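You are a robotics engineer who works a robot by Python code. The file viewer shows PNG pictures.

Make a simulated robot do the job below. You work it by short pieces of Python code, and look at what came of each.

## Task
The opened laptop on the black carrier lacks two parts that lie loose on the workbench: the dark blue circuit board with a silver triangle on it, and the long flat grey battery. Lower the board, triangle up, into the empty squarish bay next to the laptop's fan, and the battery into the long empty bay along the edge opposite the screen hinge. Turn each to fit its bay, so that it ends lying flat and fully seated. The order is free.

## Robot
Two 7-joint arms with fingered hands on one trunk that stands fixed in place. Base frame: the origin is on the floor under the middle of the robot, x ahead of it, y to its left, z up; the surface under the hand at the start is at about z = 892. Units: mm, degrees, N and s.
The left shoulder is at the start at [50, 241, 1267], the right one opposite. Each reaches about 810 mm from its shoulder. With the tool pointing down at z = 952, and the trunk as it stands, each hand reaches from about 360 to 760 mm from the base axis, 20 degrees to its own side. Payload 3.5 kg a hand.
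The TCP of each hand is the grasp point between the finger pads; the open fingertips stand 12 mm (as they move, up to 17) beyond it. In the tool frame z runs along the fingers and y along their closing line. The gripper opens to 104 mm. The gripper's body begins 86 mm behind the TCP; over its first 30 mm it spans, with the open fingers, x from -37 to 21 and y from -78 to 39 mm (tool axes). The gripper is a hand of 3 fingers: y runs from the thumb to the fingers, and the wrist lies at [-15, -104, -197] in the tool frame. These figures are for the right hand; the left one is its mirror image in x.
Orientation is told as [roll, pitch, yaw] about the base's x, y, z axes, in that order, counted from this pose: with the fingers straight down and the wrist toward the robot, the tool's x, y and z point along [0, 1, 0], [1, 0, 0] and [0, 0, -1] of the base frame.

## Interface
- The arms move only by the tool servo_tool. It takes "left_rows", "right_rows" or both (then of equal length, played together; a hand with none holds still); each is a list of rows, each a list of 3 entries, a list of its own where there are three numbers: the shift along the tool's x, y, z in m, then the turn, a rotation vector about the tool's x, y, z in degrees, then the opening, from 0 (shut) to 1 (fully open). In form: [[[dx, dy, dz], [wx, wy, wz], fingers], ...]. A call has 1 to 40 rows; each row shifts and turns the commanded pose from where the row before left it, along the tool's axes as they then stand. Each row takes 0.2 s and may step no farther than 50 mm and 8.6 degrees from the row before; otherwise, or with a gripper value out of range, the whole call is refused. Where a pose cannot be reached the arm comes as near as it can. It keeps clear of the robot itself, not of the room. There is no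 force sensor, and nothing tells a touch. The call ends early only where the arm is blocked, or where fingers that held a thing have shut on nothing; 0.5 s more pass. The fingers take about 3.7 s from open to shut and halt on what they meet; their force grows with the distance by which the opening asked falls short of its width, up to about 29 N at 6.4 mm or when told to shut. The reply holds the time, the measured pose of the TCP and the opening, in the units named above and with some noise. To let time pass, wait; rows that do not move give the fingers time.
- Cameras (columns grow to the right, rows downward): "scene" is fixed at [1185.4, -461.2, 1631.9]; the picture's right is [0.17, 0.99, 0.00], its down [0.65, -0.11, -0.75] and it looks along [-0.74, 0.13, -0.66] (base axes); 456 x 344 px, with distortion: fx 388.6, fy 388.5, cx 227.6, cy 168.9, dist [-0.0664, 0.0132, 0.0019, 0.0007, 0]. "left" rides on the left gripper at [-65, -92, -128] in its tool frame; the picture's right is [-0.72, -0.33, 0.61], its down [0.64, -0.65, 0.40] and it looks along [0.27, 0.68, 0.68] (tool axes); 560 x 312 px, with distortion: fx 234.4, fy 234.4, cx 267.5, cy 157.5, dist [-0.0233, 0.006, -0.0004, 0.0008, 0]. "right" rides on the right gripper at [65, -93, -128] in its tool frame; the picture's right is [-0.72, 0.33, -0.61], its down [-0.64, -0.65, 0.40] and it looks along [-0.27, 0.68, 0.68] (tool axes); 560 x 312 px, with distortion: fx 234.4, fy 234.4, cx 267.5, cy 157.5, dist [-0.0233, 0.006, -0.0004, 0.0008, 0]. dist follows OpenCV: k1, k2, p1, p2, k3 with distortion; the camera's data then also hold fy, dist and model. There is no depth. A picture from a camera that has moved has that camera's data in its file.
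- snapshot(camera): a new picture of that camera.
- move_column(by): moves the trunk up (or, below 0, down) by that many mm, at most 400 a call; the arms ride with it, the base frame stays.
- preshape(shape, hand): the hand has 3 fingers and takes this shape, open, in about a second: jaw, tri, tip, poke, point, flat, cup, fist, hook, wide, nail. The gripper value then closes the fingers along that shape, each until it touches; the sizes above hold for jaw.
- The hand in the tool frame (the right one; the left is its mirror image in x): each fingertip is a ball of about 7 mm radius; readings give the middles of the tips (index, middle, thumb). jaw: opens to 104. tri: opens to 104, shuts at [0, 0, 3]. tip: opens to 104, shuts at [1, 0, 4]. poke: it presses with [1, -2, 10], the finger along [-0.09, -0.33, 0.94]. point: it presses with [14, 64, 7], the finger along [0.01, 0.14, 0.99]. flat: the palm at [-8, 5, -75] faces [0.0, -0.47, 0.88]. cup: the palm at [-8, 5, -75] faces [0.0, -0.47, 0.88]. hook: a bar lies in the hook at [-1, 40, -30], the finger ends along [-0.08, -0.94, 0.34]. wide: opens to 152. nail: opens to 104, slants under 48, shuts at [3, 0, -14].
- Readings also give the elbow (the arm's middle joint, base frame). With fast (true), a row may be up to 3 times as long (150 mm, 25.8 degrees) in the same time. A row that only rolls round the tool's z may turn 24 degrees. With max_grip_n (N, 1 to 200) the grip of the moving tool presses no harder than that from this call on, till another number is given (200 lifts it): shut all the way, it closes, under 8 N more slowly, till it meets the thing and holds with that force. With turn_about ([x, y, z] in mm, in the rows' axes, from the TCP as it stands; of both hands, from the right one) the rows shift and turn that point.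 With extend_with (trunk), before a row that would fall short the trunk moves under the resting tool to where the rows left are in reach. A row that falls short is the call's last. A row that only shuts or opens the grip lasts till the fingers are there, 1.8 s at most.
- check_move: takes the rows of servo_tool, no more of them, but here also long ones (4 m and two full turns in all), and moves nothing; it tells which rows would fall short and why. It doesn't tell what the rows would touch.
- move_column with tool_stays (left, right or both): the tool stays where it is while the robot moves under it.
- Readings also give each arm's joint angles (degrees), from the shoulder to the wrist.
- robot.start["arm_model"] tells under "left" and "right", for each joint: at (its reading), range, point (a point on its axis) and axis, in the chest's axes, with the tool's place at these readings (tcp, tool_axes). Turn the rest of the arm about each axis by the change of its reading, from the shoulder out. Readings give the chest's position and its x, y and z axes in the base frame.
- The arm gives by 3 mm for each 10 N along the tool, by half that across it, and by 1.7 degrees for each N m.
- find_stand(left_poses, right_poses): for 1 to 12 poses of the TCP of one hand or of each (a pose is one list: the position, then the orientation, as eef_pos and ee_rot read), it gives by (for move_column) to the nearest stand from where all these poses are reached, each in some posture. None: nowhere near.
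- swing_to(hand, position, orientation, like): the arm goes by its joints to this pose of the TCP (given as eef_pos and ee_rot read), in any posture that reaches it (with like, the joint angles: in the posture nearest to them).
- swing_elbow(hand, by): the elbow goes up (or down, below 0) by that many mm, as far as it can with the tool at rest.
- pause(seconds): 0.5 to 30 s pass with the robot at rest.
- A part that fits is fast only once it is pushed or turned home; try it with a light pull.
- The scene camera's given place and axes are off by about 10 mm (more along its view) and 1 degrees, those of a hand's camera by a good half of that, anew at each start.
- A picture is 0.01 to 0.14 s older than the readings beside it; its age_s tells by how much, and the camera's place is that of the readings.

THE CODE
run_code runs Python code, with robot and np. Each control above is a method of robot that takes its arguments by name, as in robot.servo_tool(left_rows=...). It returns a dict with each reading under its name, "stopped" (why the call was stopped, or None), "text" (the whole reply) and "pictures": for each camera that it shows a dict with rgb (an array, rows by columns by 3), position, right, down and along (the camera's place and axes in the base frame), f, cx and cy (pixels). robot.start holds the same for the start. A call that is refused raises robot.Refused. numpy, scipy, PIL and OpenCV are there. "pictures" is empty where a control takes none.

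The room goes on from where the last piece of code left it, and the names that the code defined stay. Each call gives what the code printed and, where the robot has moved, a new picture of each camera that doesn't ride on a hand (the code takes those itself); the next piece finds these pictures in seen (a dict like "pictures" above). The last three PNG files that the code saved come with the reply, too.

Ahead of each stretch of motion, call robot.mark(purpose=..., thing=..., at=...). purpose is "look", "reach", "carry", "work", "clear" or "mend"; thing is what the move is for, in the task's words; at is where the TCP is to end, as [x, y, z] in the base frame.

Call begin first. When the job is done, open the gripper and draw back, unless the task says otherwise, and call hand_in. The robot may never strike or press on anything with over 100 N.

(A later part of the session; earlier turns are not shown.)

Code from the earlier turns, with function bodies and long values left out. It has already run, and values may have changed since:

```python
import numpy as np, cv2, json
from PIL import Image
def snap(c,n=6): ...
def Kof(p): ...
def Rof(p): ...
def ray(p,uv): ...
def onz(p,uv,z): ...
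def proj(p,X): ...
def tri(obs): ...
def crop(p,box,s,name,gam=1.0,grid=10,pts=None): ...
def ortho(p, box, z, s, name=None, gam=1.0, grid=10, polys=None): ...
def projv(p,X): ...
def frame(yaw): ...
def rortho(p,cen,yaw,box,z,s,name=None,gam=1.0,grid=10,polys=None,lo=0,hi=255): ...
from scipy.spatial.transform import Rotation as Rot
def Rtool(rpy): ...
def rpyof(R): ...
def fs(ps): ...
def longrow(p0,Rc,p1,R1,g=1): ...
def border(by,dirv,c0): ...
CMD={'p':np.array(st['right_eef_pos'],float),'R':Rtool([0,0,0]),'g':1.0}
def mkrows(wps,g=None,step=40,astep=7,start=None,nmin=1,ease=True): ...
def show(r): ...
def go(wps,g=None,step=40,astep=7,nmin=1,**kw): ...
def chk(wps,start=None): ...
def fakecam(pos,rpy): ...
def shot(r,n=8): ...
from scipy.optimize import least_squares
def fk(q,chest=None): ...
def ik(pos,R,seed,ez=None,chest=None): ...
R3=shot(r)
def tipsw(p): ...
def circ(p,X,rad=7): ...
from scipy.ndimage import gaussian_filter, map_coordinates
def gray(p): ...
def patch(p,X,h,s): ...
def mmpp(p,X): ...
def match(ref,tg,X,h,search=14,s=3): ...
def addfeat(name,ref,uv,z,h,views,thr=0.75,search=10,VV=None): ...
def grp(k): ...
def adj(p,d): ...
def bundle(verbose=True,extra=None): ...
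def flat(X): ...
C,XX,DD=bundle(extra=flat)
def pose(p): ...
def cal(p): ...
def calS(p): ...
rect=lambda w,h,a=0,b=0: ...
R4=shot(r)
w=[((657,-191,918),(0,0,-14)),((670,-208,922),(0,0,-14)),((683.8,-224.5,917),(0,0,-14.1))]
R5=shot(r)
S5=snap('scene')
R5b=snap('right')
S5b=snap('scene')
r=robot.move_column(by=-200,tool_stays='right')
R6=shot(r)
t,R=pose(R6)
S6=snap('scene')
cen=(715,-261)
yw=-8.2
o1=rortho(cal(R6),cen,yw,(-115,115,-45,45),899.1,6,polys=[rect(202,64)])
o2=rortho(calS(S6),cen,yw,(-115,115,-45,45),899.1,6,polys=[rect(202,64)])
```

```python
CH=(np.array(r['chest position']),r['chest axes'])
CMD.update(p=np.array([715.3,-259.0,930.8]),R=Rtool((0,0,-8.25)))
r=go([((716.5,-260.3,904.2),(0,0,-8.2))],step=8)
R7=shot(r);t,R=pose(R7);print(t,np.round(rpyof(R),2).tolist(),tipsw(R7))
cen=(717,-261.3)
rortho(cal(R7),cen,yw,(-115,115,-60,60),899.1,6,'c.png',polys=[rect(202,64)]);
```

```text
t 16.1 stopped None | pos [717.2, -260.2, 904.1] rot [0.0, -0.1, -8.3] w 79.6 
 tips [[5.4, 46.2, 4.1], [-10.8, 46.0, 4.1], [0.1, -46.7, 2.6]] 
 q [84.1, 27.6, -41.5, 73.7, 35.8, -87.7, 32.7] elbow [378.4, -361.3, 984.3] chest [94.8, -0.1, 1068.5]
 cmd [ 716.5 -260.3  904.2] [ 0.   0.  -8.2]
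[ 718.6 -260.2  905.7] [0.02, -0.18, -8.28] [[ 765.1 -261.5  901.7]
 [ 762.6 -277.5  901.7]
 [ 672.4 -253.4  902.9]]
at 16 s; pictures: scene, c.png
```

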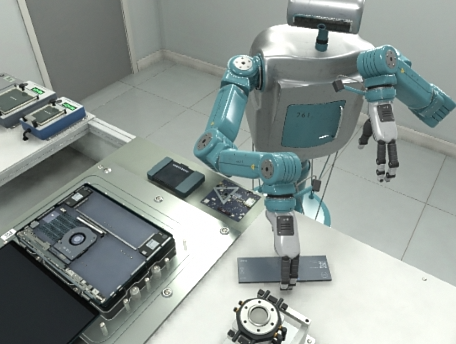

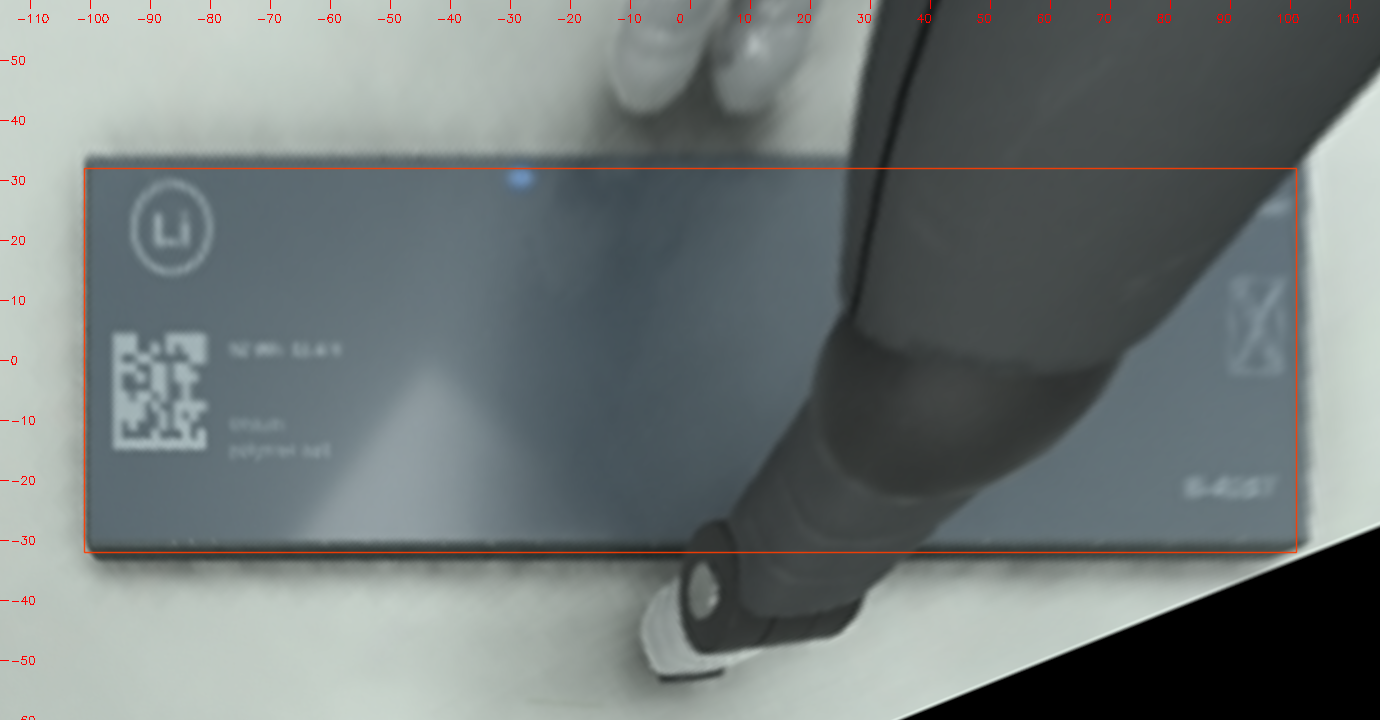

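```python
def grip(g,n=1,**kw):
    r=robot.servo_tool(right_rows=[[[0,0,0],[0,0,0],g]]*n,**kw);CMD['g']=g;show(r);return r
r=grip(0.0,max_grip_n=16)
R8=shot(r)
if 55<r['right_gripper_width']<68:
    robot.mark(purpose='carry',thing='the long flat grey battery',at=[557,-624,966])
    r=go([((715,-260.3,930),(0,0,-8.2))],step=8)
    R9=shot(r)
    crop(R9,(60,60,400,312),4,'b.png',grid=20)
crop(R8,(60,60,400,312),4,'a.png',grid=20)
```

```text
t 17.6 stopped None | pos [717.1, -260.1, 904.5] rot [-0.1, 0.1, -8.3] w 60.7 
 tips [[6.3, 36.7, 4.2], [-11.4, 37.1, 4.1], [-0.3, -37.1, 2.4]] 
 q [84.1, 27.6, -41.5, 73.7, 35.9, -87.8, 32.7] elbow [378.4, -361.3, 984.3] chest [94.7, -0.1, 1068.5]
t 18.6 stopped stopped in row 4 (right hand): the held thing left the tool; the commanded pose is now the measured one | pos [715.2, -260.1, 922.9] rot [-0.1, 0.0, -8.3] w 40.8 
 tips [[6.0, 27.6, 4.1], [-10.6, 28.7, 3.9], [-0.3, -26.5, 3.3]] 
 q [86.3, 27.2, -41.1, 73.2, 36.4, -89.7, 32.0] elbow [384.4, -361.3, 994.3] chest [95.0, -0.2, 1068.5]
 cmd [ 715.  -260.3  930. ] [ 0.   0.  -8.2]
at 20 s; pictures: scene, b.png, a.png
```

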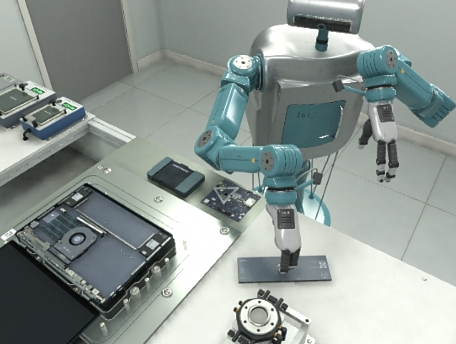

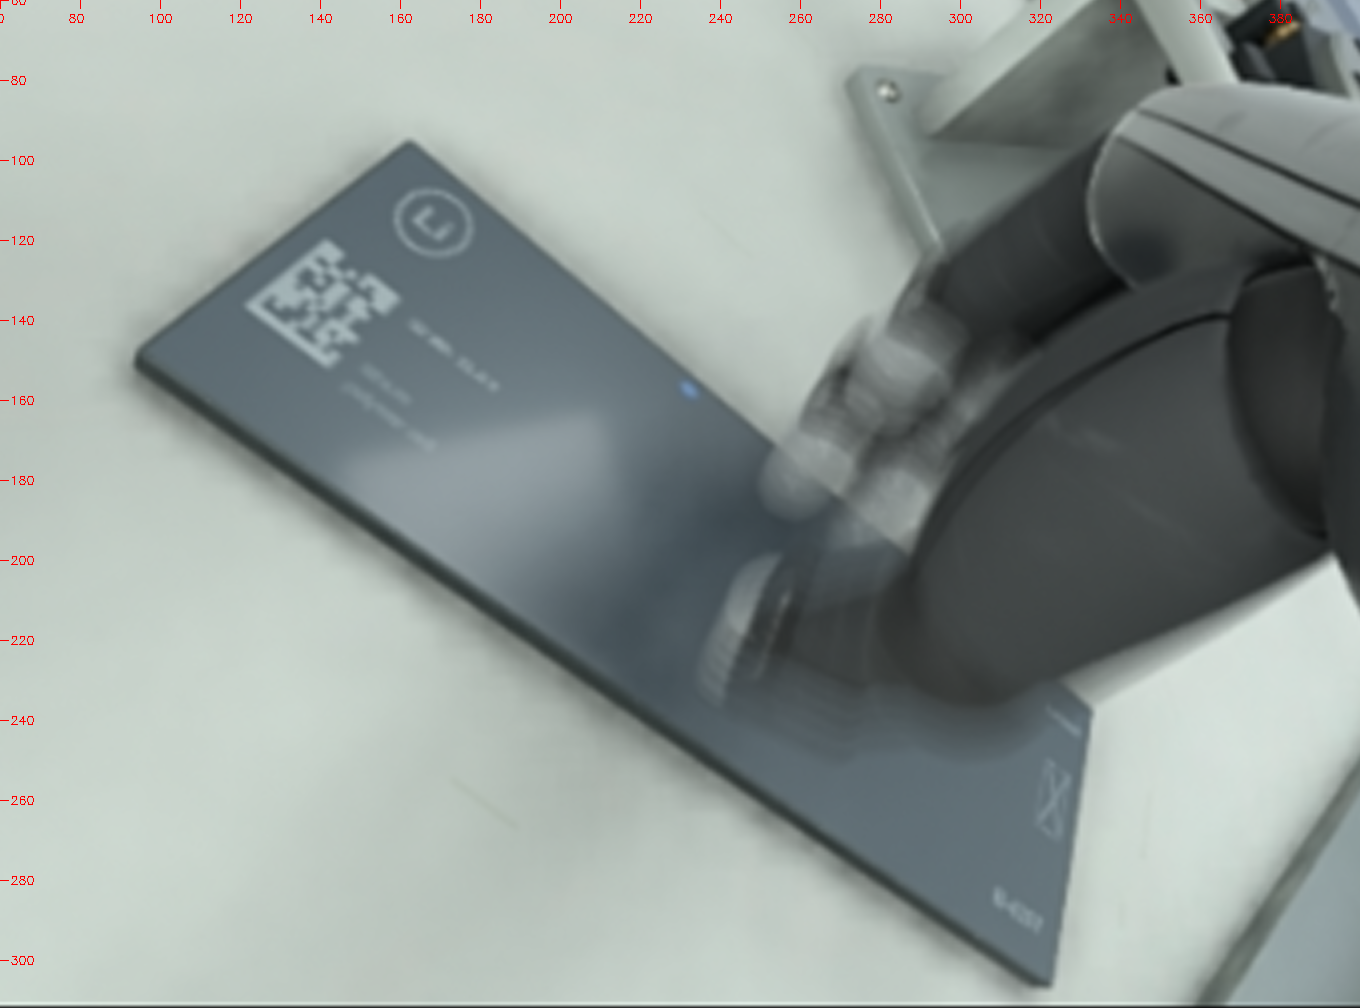

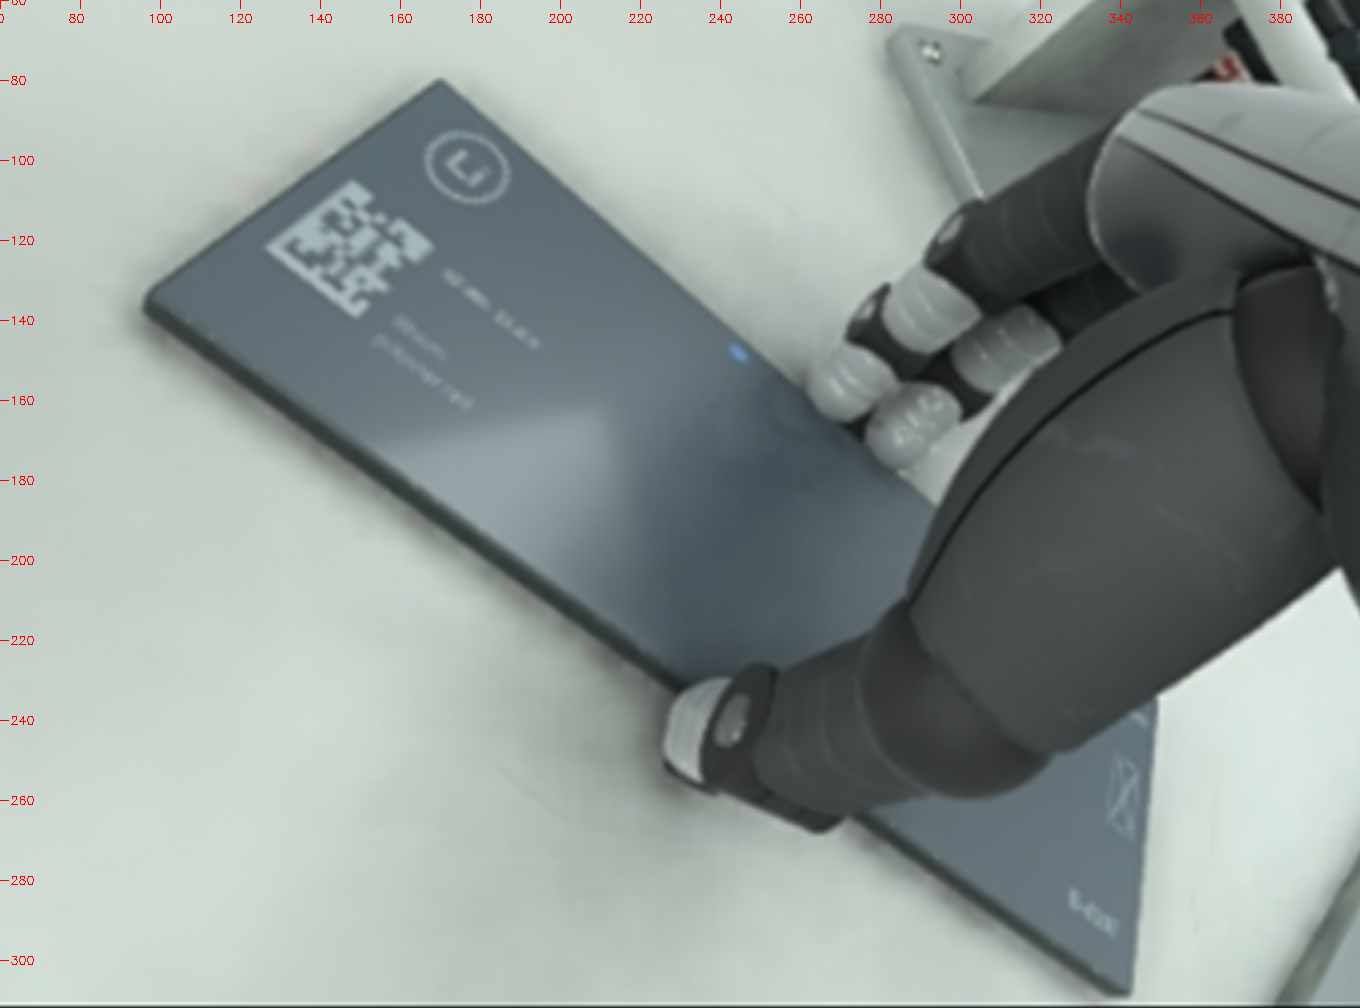

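```python
CMD.update(p=np.array(r['right_eef_pos']),R=Rtool(r['right_ee_rot']))
R9=shot(r);L9=snap('left',10);S9=snap('scene',10)
crop(R9,(225,140,325,240),12,'a.png',gam=0.8)
crop(L9,(385,0,485,70),14,'b.png',gam=0.8)
crop(R8,(215,130,315,275),9,'c.png',gam=0.8,pts=np.vstack([circ(cal(R8),X,6.7)[::2] for X in tipsw(R8)]))
print(robot.check_move(right_rows=[[[0,0,0],[0,0,0],0.0]])['text'])
```

```text
every row is in reach
right fingertips at the last pose, as now bent (base frame): [[727.0, -256.0, 919.0], [725.0, -273.0, 919.0], [703.0, -258.0, 921.0]]
at 20 s; pictures: scene, a.png, b.png, c.png
```

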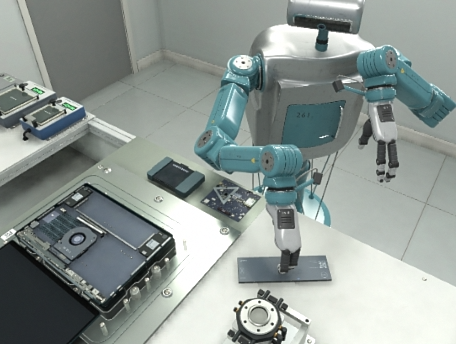

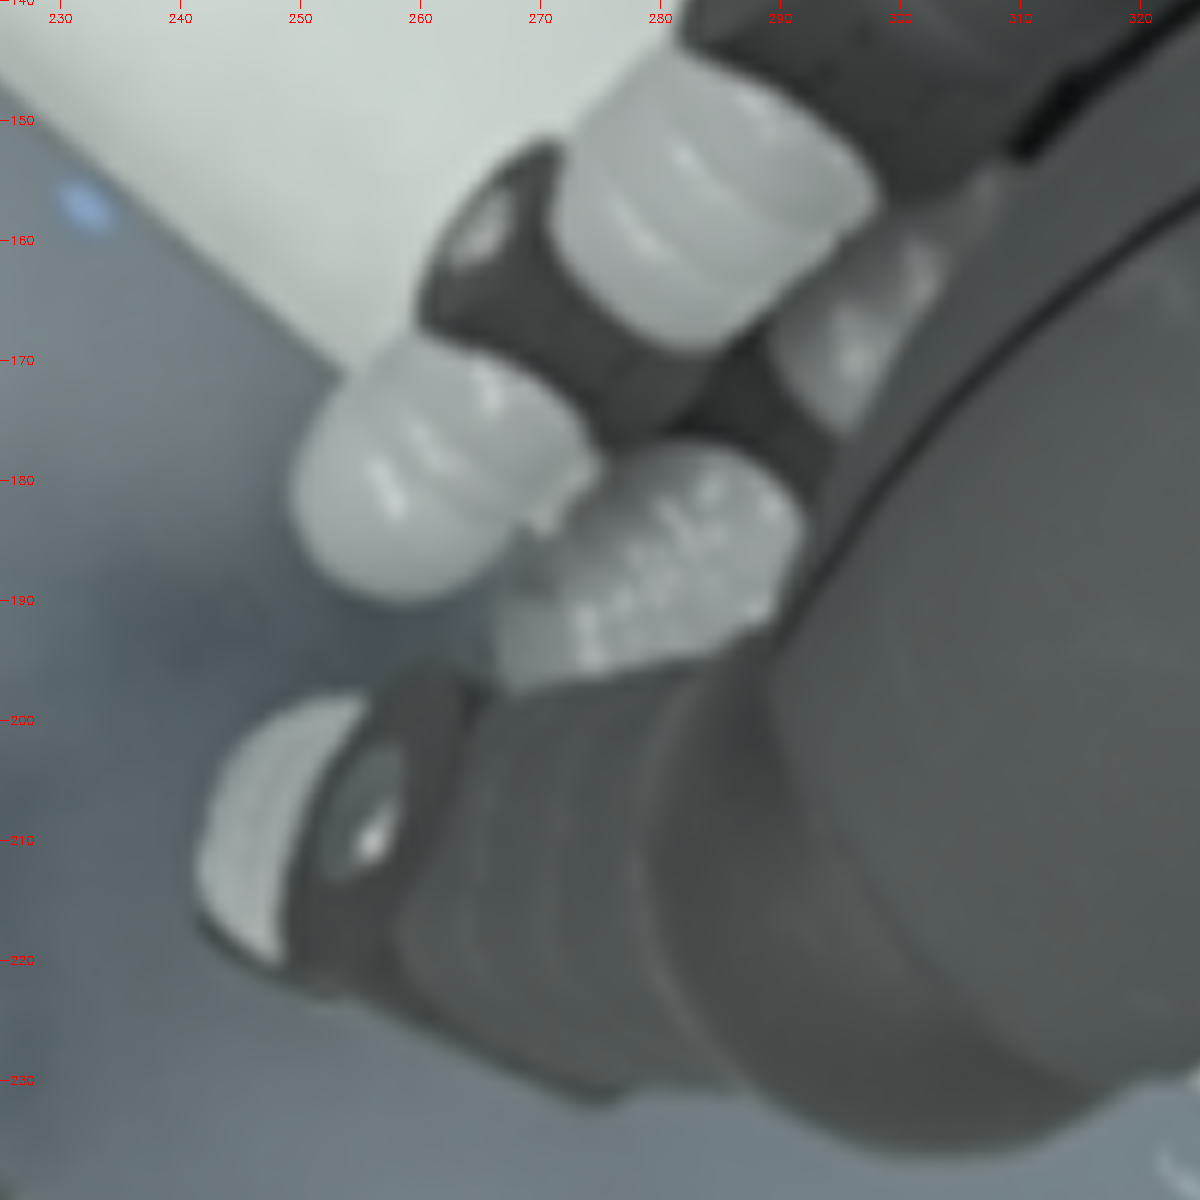

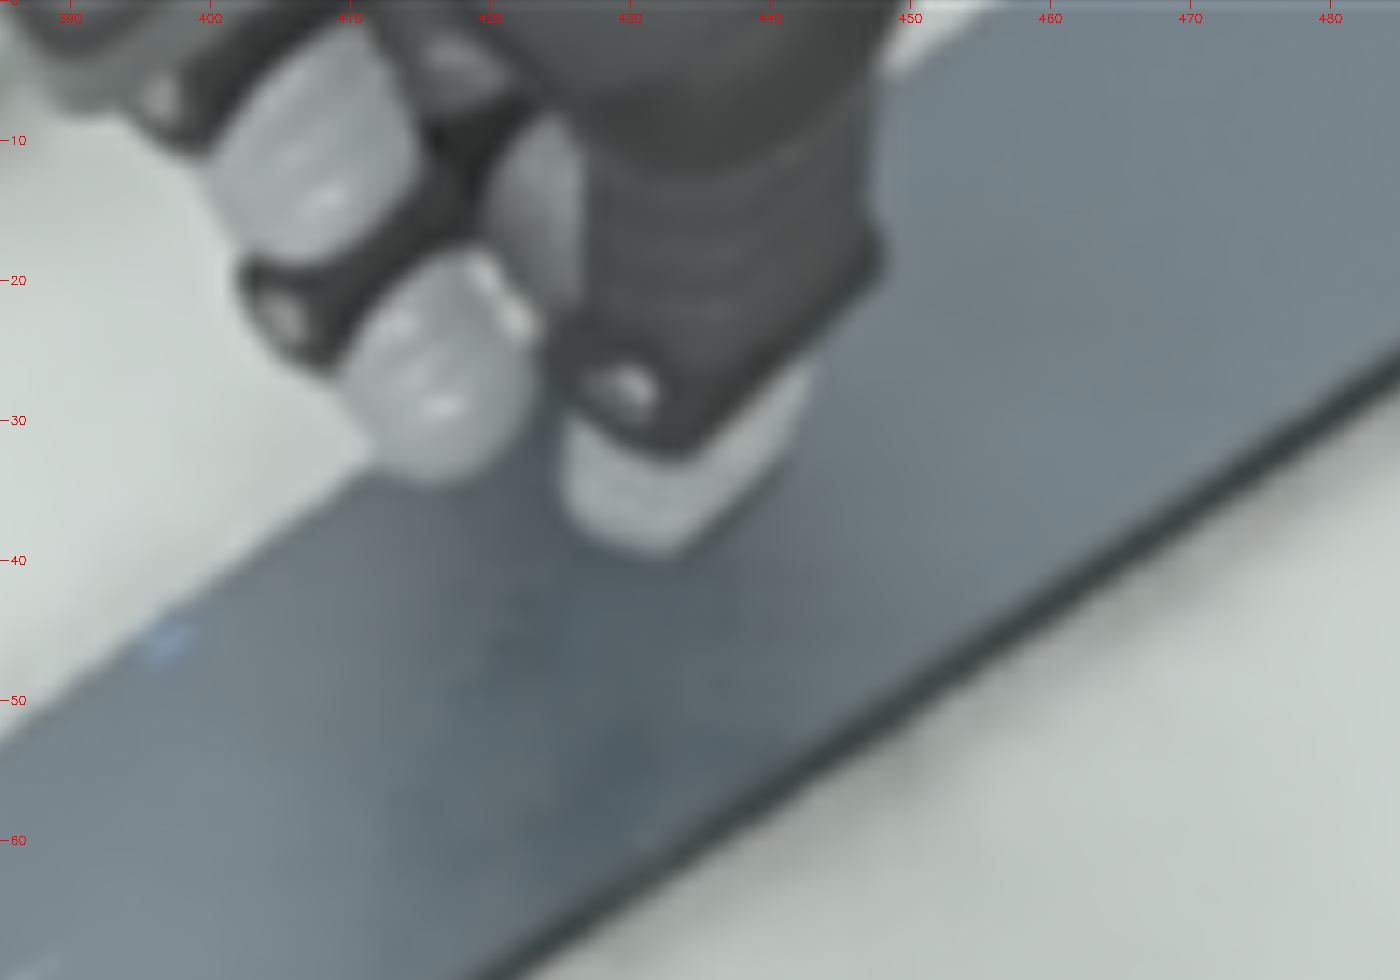

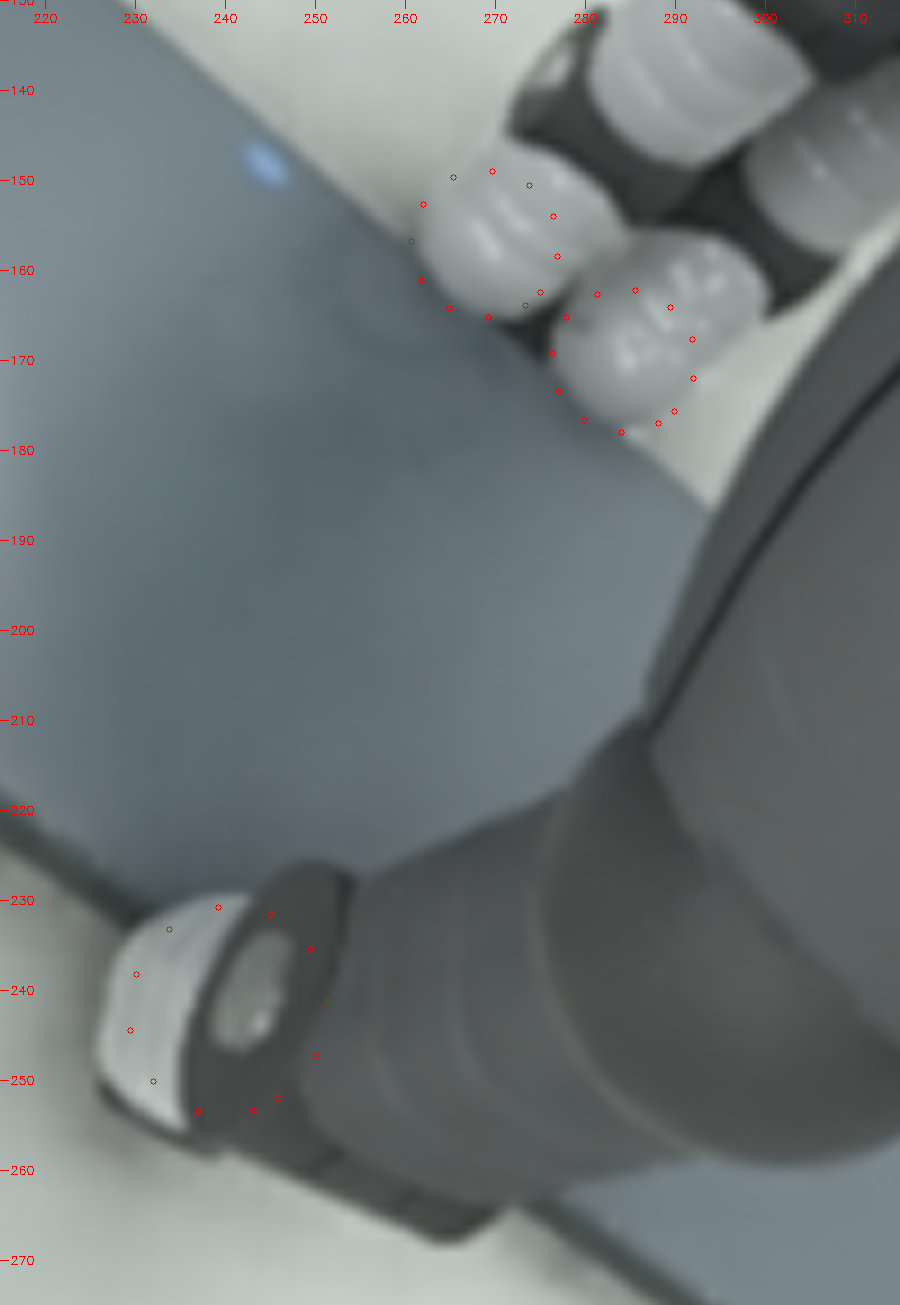

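```python
crop(L9,(255,235,345,312),13,'a.png',gam=0.8)
crop(L9,(190,110,280,180),13,'b.png',gam=0.8)
crop(S9,(350,110,410,190),14,'c.png',gam=0.8)
```

```text
at 20 s; pictures: a.png, b.png, c.png
```

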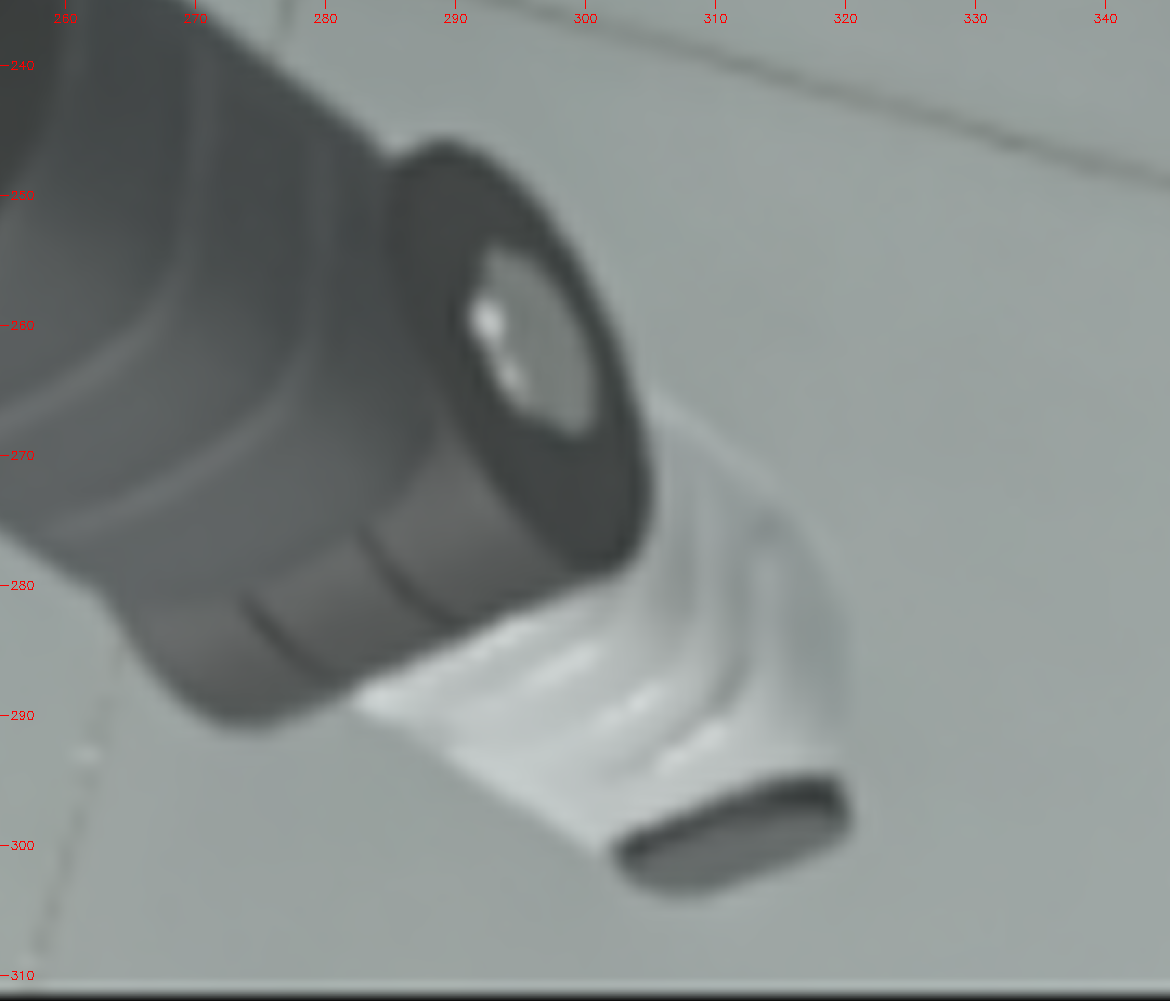

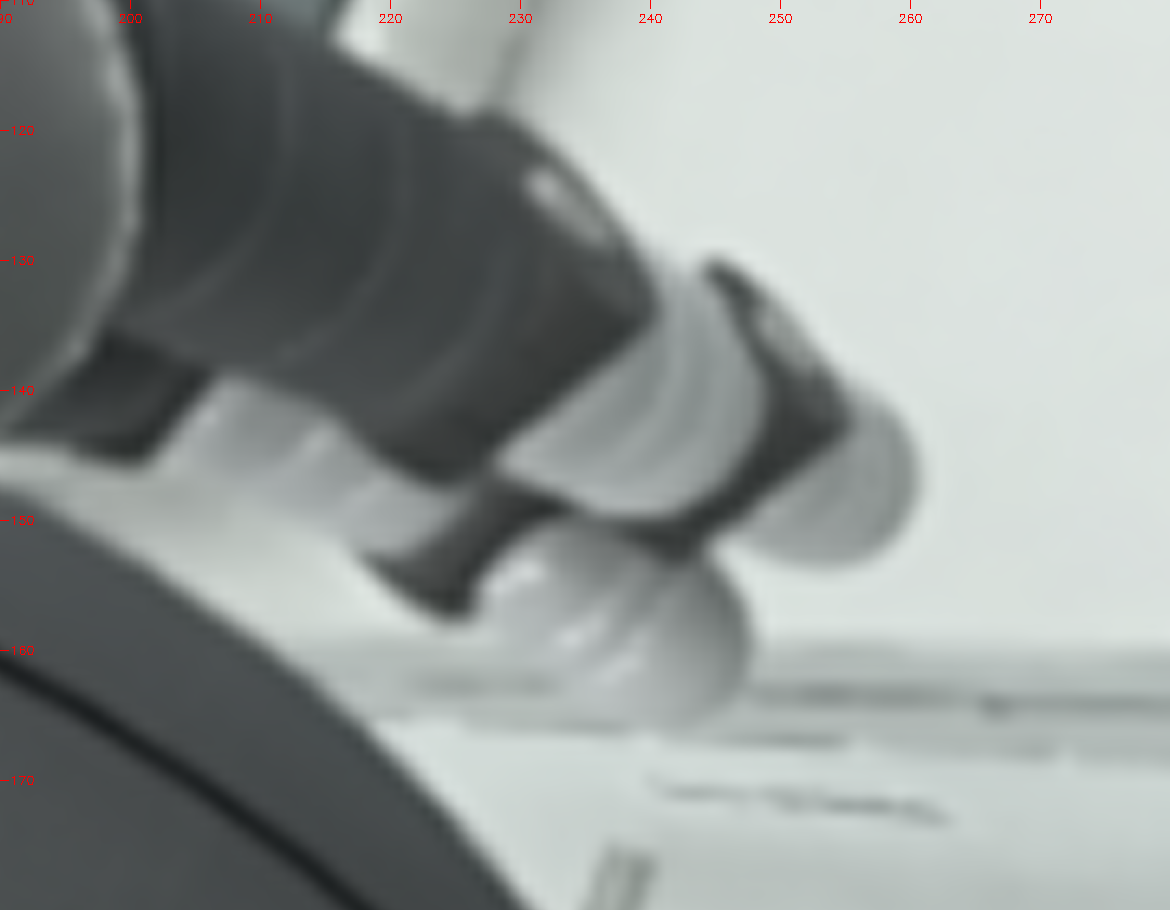

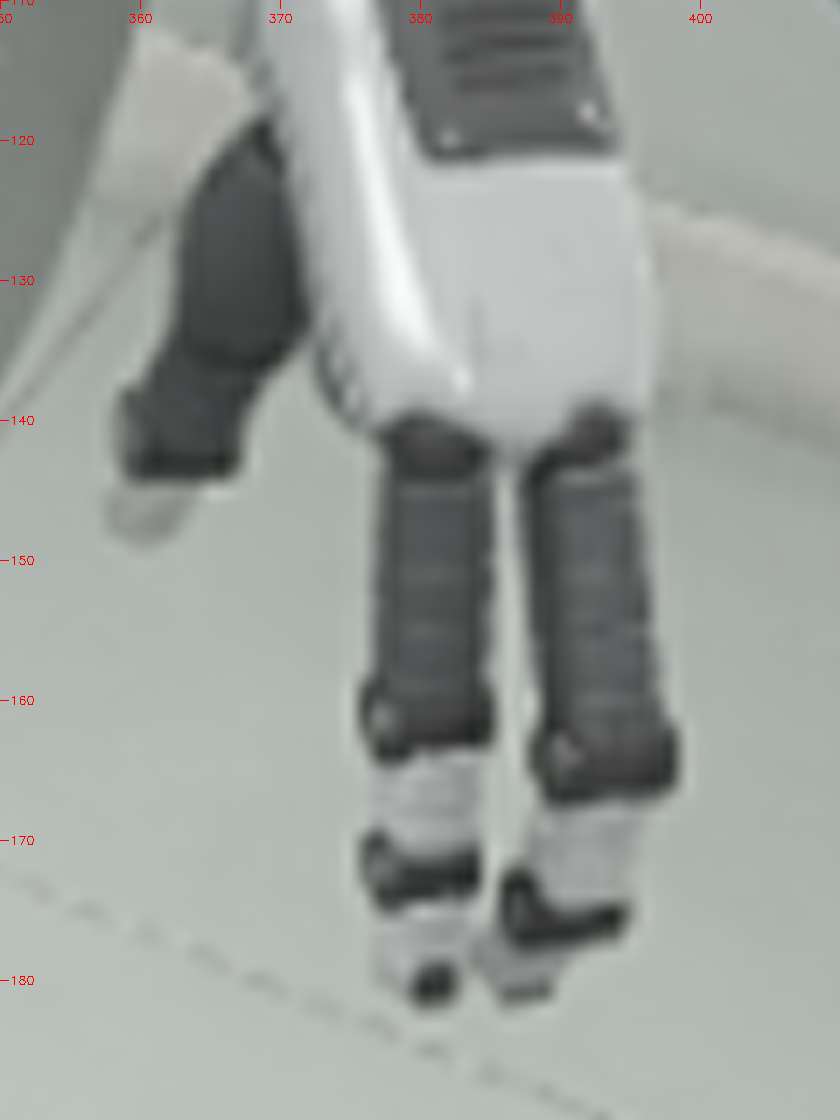

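```python
# battery model: features in its own frame, from the first close view
BC0=np.array([656.7,-190.9,899.1])+0.25*frame(-13.95)[1];BY0=-13.95
ea,eb=frame(BY0);MB0=np.c_[ea,eb,[0,0,1]]
def planefit(ref,refpose,boxes,p,init,free=(0,1,2,5),s=2,blur=(2.5,1.0,0.5),zs=None):
    # photometric pose fit of flat patches (boxes in the object's frame); ref and p are corrected cameras
    pts=[]
    for i,(a0,a1,b0,b1) in enumerate(boxes):
        aa,bb=np.meshgrid(np.arange(a0,a1,1/s),np.arange(b0,b1,1/s));pts.append(np.c_[aa.ravel(),bb.ravel(),np.full(aa.size,0 if zs is None else zs[i])])
    def samp(c,g,t,M):
        out=[]
        for q in pts:
            u,v=projv(c,t+q@M.T);x=map_coordinates(g,[v,u],order=1,mode='nearest').astype(float)
            A=np.c_[np.ones(len(q)),q[:,:2]];x=x-A@np.linalg.lstsq(A,x,rcond=None)[0];out.append(x/np.linalg.norm(x))
        return out
    def P(x):
        d=np.zeros(6);d[list(free)]=x;return init[0]+d[:3],init[1]@Rot.from_rotvec(d[3:],degrees=True).as_matrix()
    x=np.zeros(len(free))
    for bl in blur:
        g0=gaussian_filter(gray(ref).astype(float),bl);g1=gaussian_filter(gray(p).astype(float),bl);T=samp(ref,g0,*refpose)
        f=lambda x:np.concatenate([a-b for a,b in zip(samp(p,g1,*P(x)),T)])
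        def J(x):
            return np.array([(f(x+0.05*e)-f(x-0.05*e))/0.1 for e in np.eye(len(x))]).T
        x=least_squares(f,x,jac=J,max_nfev=30).x
    sc=[round(float(a@b),2) for a,b in zip(samp(p,g1,*P(x)),T)]
    return (*P(x),sc)
def Myaw(y): ea,eb=frame(y);return np.c_[ea,eb,[0,0,1]]
def yawof(M): return np.degrees(np.arctan2(M[1,1],M[0,1]))
BB=[(-99,-78,-19,6),(-96,-77,11,29.5),(-34,-24,24,30.5),(77,98,-28,-18)]
def batpose(p,init,free=(0,1,2,5)):
    t,M,sc=planefit(cal(R3),(BC0,MB0),BB,cal(p),init,free);tt,R=pose(p)
    print('battery',t,'yaw',round(yawof(M),2),'tilt a,b',np.degrees(M[2,:2]).round(2).tolist(),'in tool',(R.T@(t-tt)).round(2).tolist(),sc);return t,M
for p in (R6,R7,R8,R9): batpose(p,(np.array([717.5,-261.3,899.1]),Myaw(-8.2)))
batpose(R4,(np.array([684,-225.3,898]),Myaw(-14.1)),free=range(6));
batpose(R5,(np.array([714,-260,898]),Myaw(-8.2)),free=range(6));
robot.mark(purpose='mend',thing='the long flat grey battery',at=[717,-260,902])
r=go([((716.8,-260.3,918),(0,0,-8.2))],g=0.73,nmin=11)
```

```text
battery [ 717.2 -261.4  898.8] yaw -8.01 tilt a,b [0.0, 0.0] in tool [-2.41, 1.64, 32.28] [1.0, 0.99, 0.98, 0.98]
battery [ 717.7 -262.   900.4] yaw -8.0 tilt a,b [0.0, 0.0] in tool [-1.85, -0.59, 5.22] [0.99, 0.98, 0.97, 0.98]
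battery [ 717.  -261.9  900.4] yaw -8.01 tilt a,b [0.0, 0.0] in tool [-1.88, -0.82, 5.4] [0.99, 0.98, 0.97, 0.98]
battery [ 716.8 -261.3  898.8] yaw -8.07 tilt a,b [0.0, 0.0] in tool [-1.54, 0.23, 24.72] [1.0, 0.99, 0.98, 0.99]
battery [ 684.3 -226.4  898.2] yaw -14.42 tilt a,b [-0.02, 0.14] in tool [-28.02, 34.08, 10.04] [0.99, 0.97, 0.67, 0.98]
battery [ 716.2 -260.6  897.8] yaw -8.12 tilt a,b [0.45, 1.12] in tool [-28.59, 40.02, 18.26] [0.99, 0.97, 0.58, 0.98]
t 23.1 stopped None | pos [718.1, -260.6, 918.1] rot [0.0, 0.1, -8.3] w 75.4 
 tips [[6.0, 44.5, 3.6], [-11.5, 45.2, 4.2], [-0.2, -45.7, 3.2]] 
 q [85.9, 27.0, -41.1, 72.6, 36.2, -88.9, 31.9] elbow [381.8, -359.0, 991.9] chest [95.0, -0.2, 1068.5]
 cmd [ 716.8 -260.3  918. ] [ 0.   0.  -8.2]
at 23 s; pictures: scene
```

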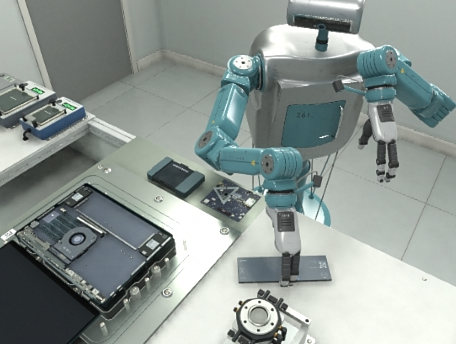

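```python
BI=(np.array([717.5,-261.3,899.1]),Myaw(-8.1))
R10=shot(r);batpose(R10,BI)
r=go([((716.0,-260.5,901.3),(0,0,-8.0))],step=5)
R11=shot(r);batpose(R11,BI);print(fk(r['right_joint angles'],(np.array(r['chest position']),r['chest axes']))[0])
crop(R11,(215,130,315,280),8,'c.png',gam=0.8,pts=np.vstack([circ(cal(R11),X,6.7)[::2] for X in tipsw(R11)]))
```

```text
battery [ 716.6 -262.4  899.9] yaw -8.05 tilt a,b [0.0, 0.0] in tool [-1.67, -2.54, 19.54] [1.0, 0.98, 0.98, 0.99]
t 24.3 stopped None | pos [716.7, -259.8, 903.7] rot [0.0, -0.2, -8.3] w 75.3 
 tips [[6.0, 44.5, 3.6], [-11.5, 45.2, 4.2], [-0.2, -45.7, 3.2]] 
 q [83.9, 27.4, -41.2, 73.6, 35.5, -87.5, 32.6] elbow [381.3, -361.5, 984.0] chest [94.6, -0.1, 1068.6]
 cmd [ 716.  -260.5  901.3] [ 0.  0. -8.]
battery [ 716.5 -262.2  898.4] yaw -7.94 tilt a,b [0.0, 0.0] in tool [-2.38, -1.41, 4.75] [0.99, 0.98, 0.97, 0.98]
[ 717.5 -260.1  904.5]
at 24 s; pictures: scene, c.png
```

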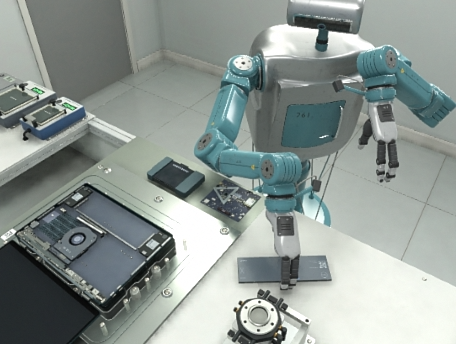

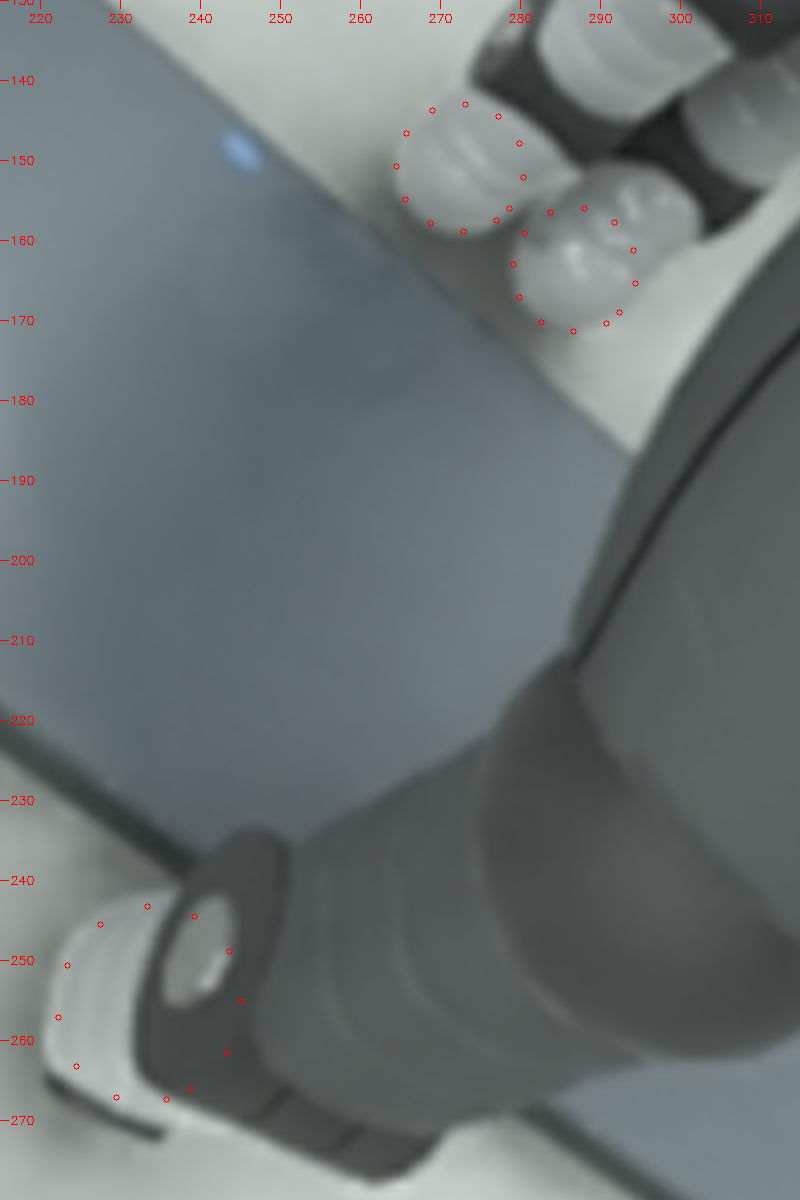

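```python
rows,e=mkrows([((716.0,-260.8,900.6),(0,0.7,-8.0))],g=0.0)
r=robot.servo_tool(right_rows=rows+[[[0,0,0],[0,0,0],0.0]]*6,max_grip_n=9);CMD.update(e);show(r)
R12=shot(r);batpose(R12,BI,free=range(6))
crop(R12,(215,130,315,280),8,'c.png',gam=0.8,pts=np.vstack([circ(cal(R12),X,6.7)[::2] for X in tipsw(R12)]))
```

```text
t 25.9 stopped None | pos [716.5, -261.4, 903.6] rot [0.0, 0.1, -7.8] w 60.5 
 tips [[5.1, 36.1, 4.2], [-10.9, 37.7, 3.8], [0.2, -39.1, 2.5]] 
 q [84.1, 27.3, -41.1, 73.0, 36.0, -87.5, 31.7] elbow [378.8, -363.2, 984.0] chest [94.5, 0.0, 1068.6]
battery [ 718.1 -262.2  900.2] yaw -8.02 tilt a,b [0.03, 0.02] in tool [-1.65, -1.56, 4.92] [0.99, 0.98, 0.97, 0.98]
at 26 s; pictures: scene, c.png
```

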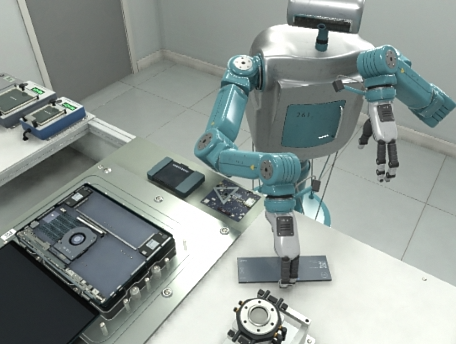

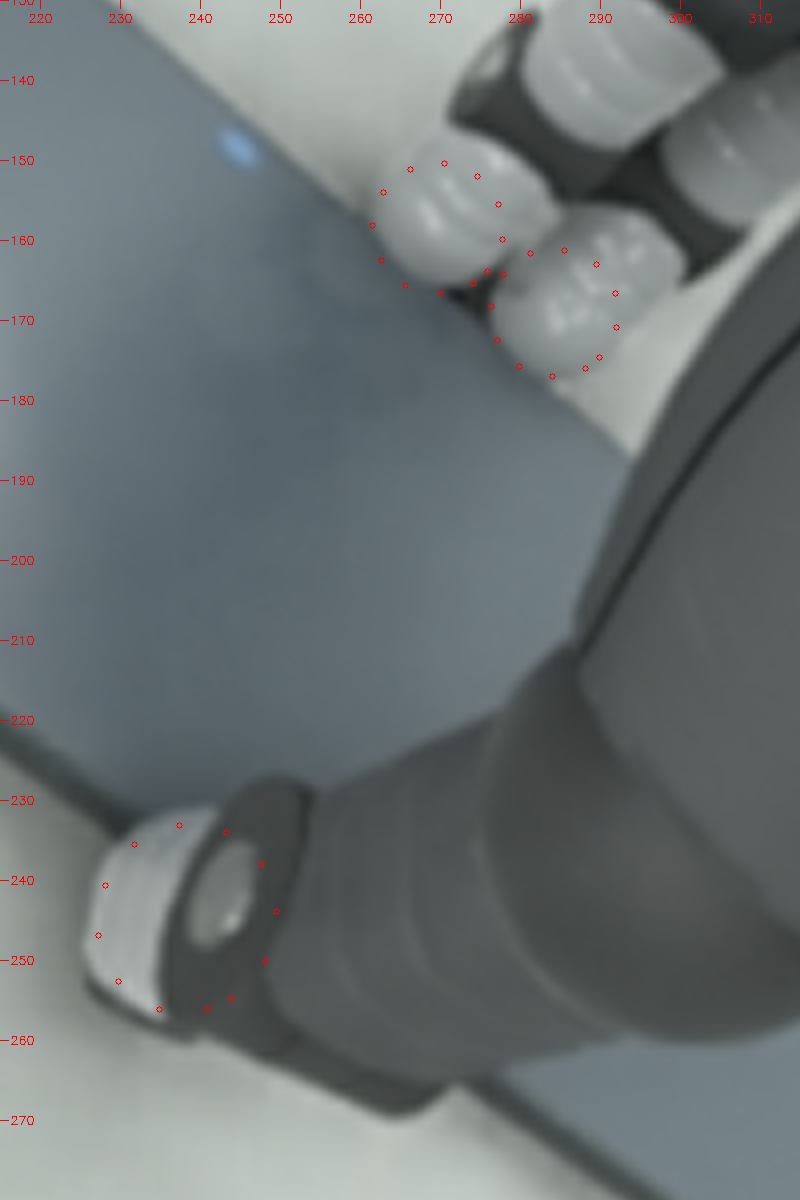

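```python
robot.mark(purpose='carry',thing='the long flat grey battery',at=[557,-624,966])
r=go([((716.0,-260.8,910),(0,0.2,-8.0))],step=2.5)
if r['stopped']: CMD.update(p=np.array(r['right_eef_pos']),R=Rtool(r['right_ee_rot']))
if r['stopped'] or r['right_gripper_width']<56:
    robot.mark(purpose='mend',thing='the long flat grey battery',at=[716,-261,910]);r=grip(0.72)
R13=shot(r);batpose(R13,(BI[0]+[0,0,4],BI[1]),free=range(6))
crop(R13,(60,60,400,312),4,'c.png',grid=20)
```

```text
t 27.4 stopped None | pos [716.7, -261.2, 909.8] rot [0.0, 0.6, -7.9] w 42.6 
 tips [[5.9, 25.1, 3.4], [-11.2, 27.7, 2.9], [0.0, -26.6, 1.8]] 
 q [84.9, 27.2, -40.9, 72.7, 36.3, -88.5, 31.4] elbow [381.8, -365.1, 985.7] chest [95.0, -0.2, 1068.5]
 cmd [ 716.  -260.8  910. ] [ 0.   0.2 -8. ]
t 28.3 stopped None | pos [716.8, -261.2, 909.9] rot [0.0, 0.6, -7.9] w 76.7 
 tips [[6.7, 45.0, 4.8], [-11.1, 43.8, 3.5], [0.0, -46.3, 2.9]] 
 q [84.9, 27.2, -40.9, 72.7, 36.3, -88.5, 31.4] elbow [381.8, -365.1, 985.7] chest [95.0, -0.2, 1068.5]
battery [ 713.9 -262.9  899.5] yaw -8.14 tilt a,b [0.27, 0.07] in tool [-1.41, -4.49, 11.19] [0.99, 0.98, 0.98, 0.99]
at 28 s; pictures: scene, c.png
```

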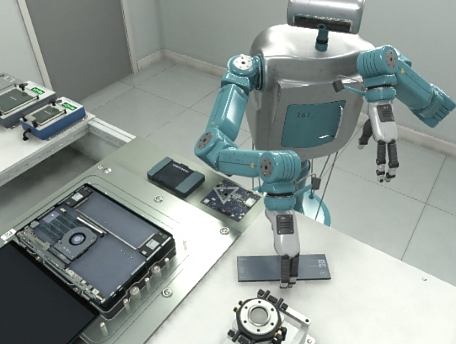

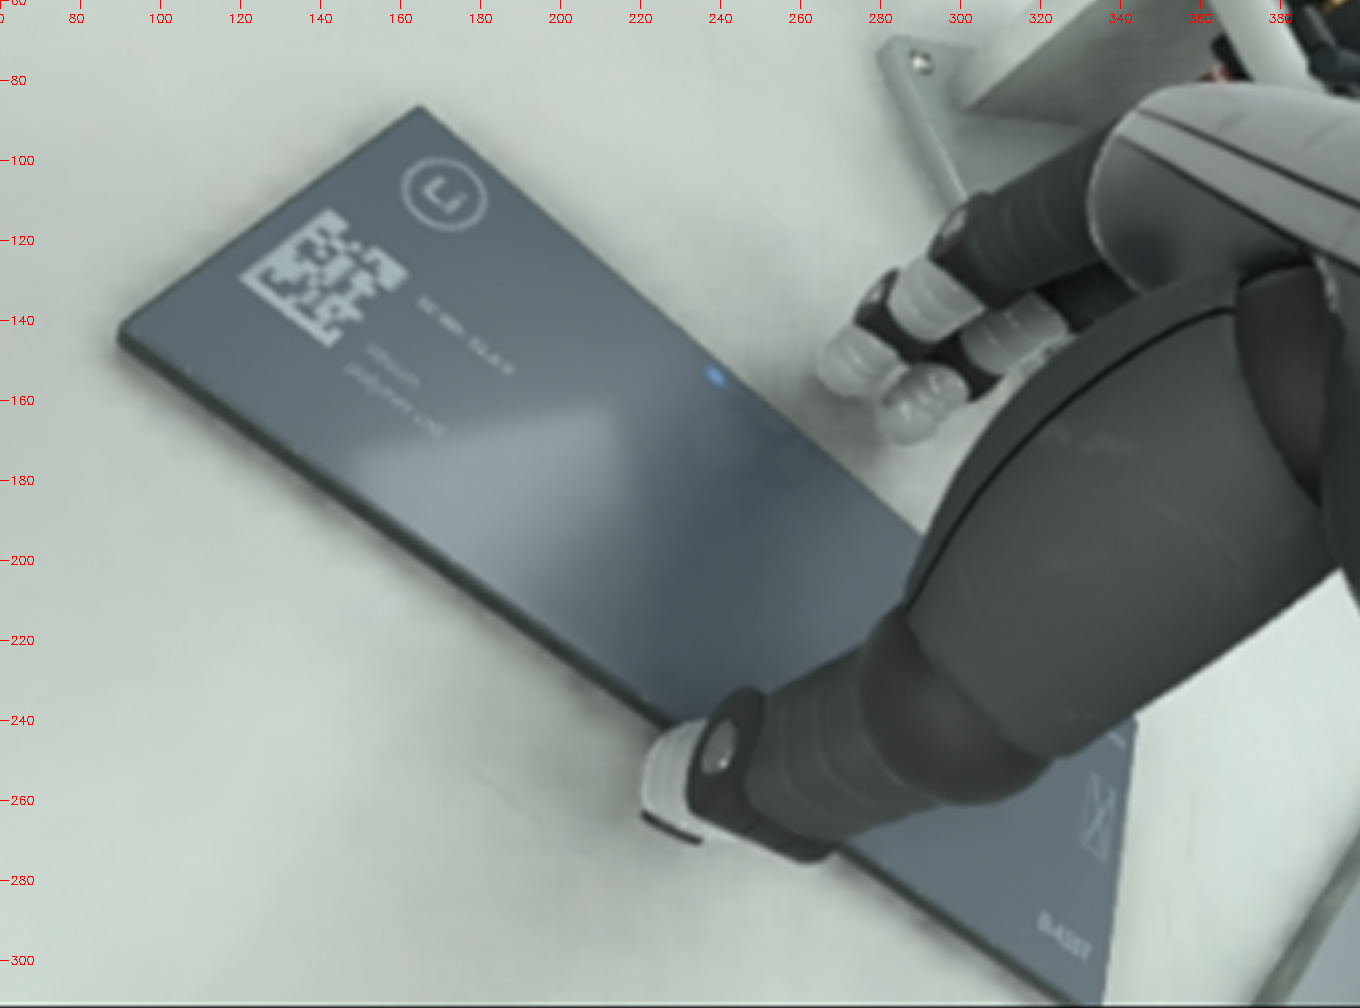

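```python
robot.mark(purpose='mend',thing='the long flat grey battery',at=[714,-264,900])
r=go([((713.5,-263.5,918),(0,0,-8.1))],g=0.8,step=10)
r=robot.preshape(shape='nail',hand='right');show(r);CMD['g']=1.0
R14=shot(r)
r=grip(0.69)
R15=shot(r);L15=snap('left',10);S15=snap('scene',10)
crop(R15,(205,120,325,285),8,'a.png',gam=0.8)
crop(L15,(370,0,490,80),12,'b.png',gam=0.8)
crop(S15,(265,235,315,295),16,'c.png',gam=0.8)
```

```text
t 28.9 stopped None | pos [715.9, -263.4, 918.6] rot [0.1, -0.1, -7.8] w 84.8 
 tips [[6.0, 48.9, 3.8], [-10.2, 47.4, 4.6], [0.2, -49.7, 3.5]] 
 q [85.3, 27.7, -40.5, 73.8, 36.5, -89.2, 31.4] elbow [380.2, -365.3, 988.4] chest [95.1, -0.2, 1068.5]
 cmd [ 713.5 -263.5  918. ] [ 0.   0.  -8.1]
t 29.8 stopped None | pos [715.9, -263.6, 918.8] rot [0.0, -0.1, -7.9] w 95.7 
 tips [[-0.5, 57.2, 3.2], [-8.8, -2.6, -44.6], [0.3, -58.4, 2.0]] 
 q [85.3, 27.7, -40.5, 73.8, 36.5, -89.3, 31.4] elbow [380.2, -365.3, 988.4] chest [95.0, -0.2, 1068.5]
t 32.5 stopped None | pos [715.8, -263.6, 918.7] rot [0.0, 0.0, -7.9] w 71.9 
 tips [[0.4, 42.3, 4.2], [-9.3, -2.1, -47.2], [0.9, -44.3, 2.7]] 
 q [85.3, 27.7, -40.5, 73.8, 36.5, -89.3, 31.4] elbow [380.2, -365.3, 988.4] chest [95.0, -0.2, 1068.5]
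at 33 s; pictures: scene, a.png, b.png, c.png
```

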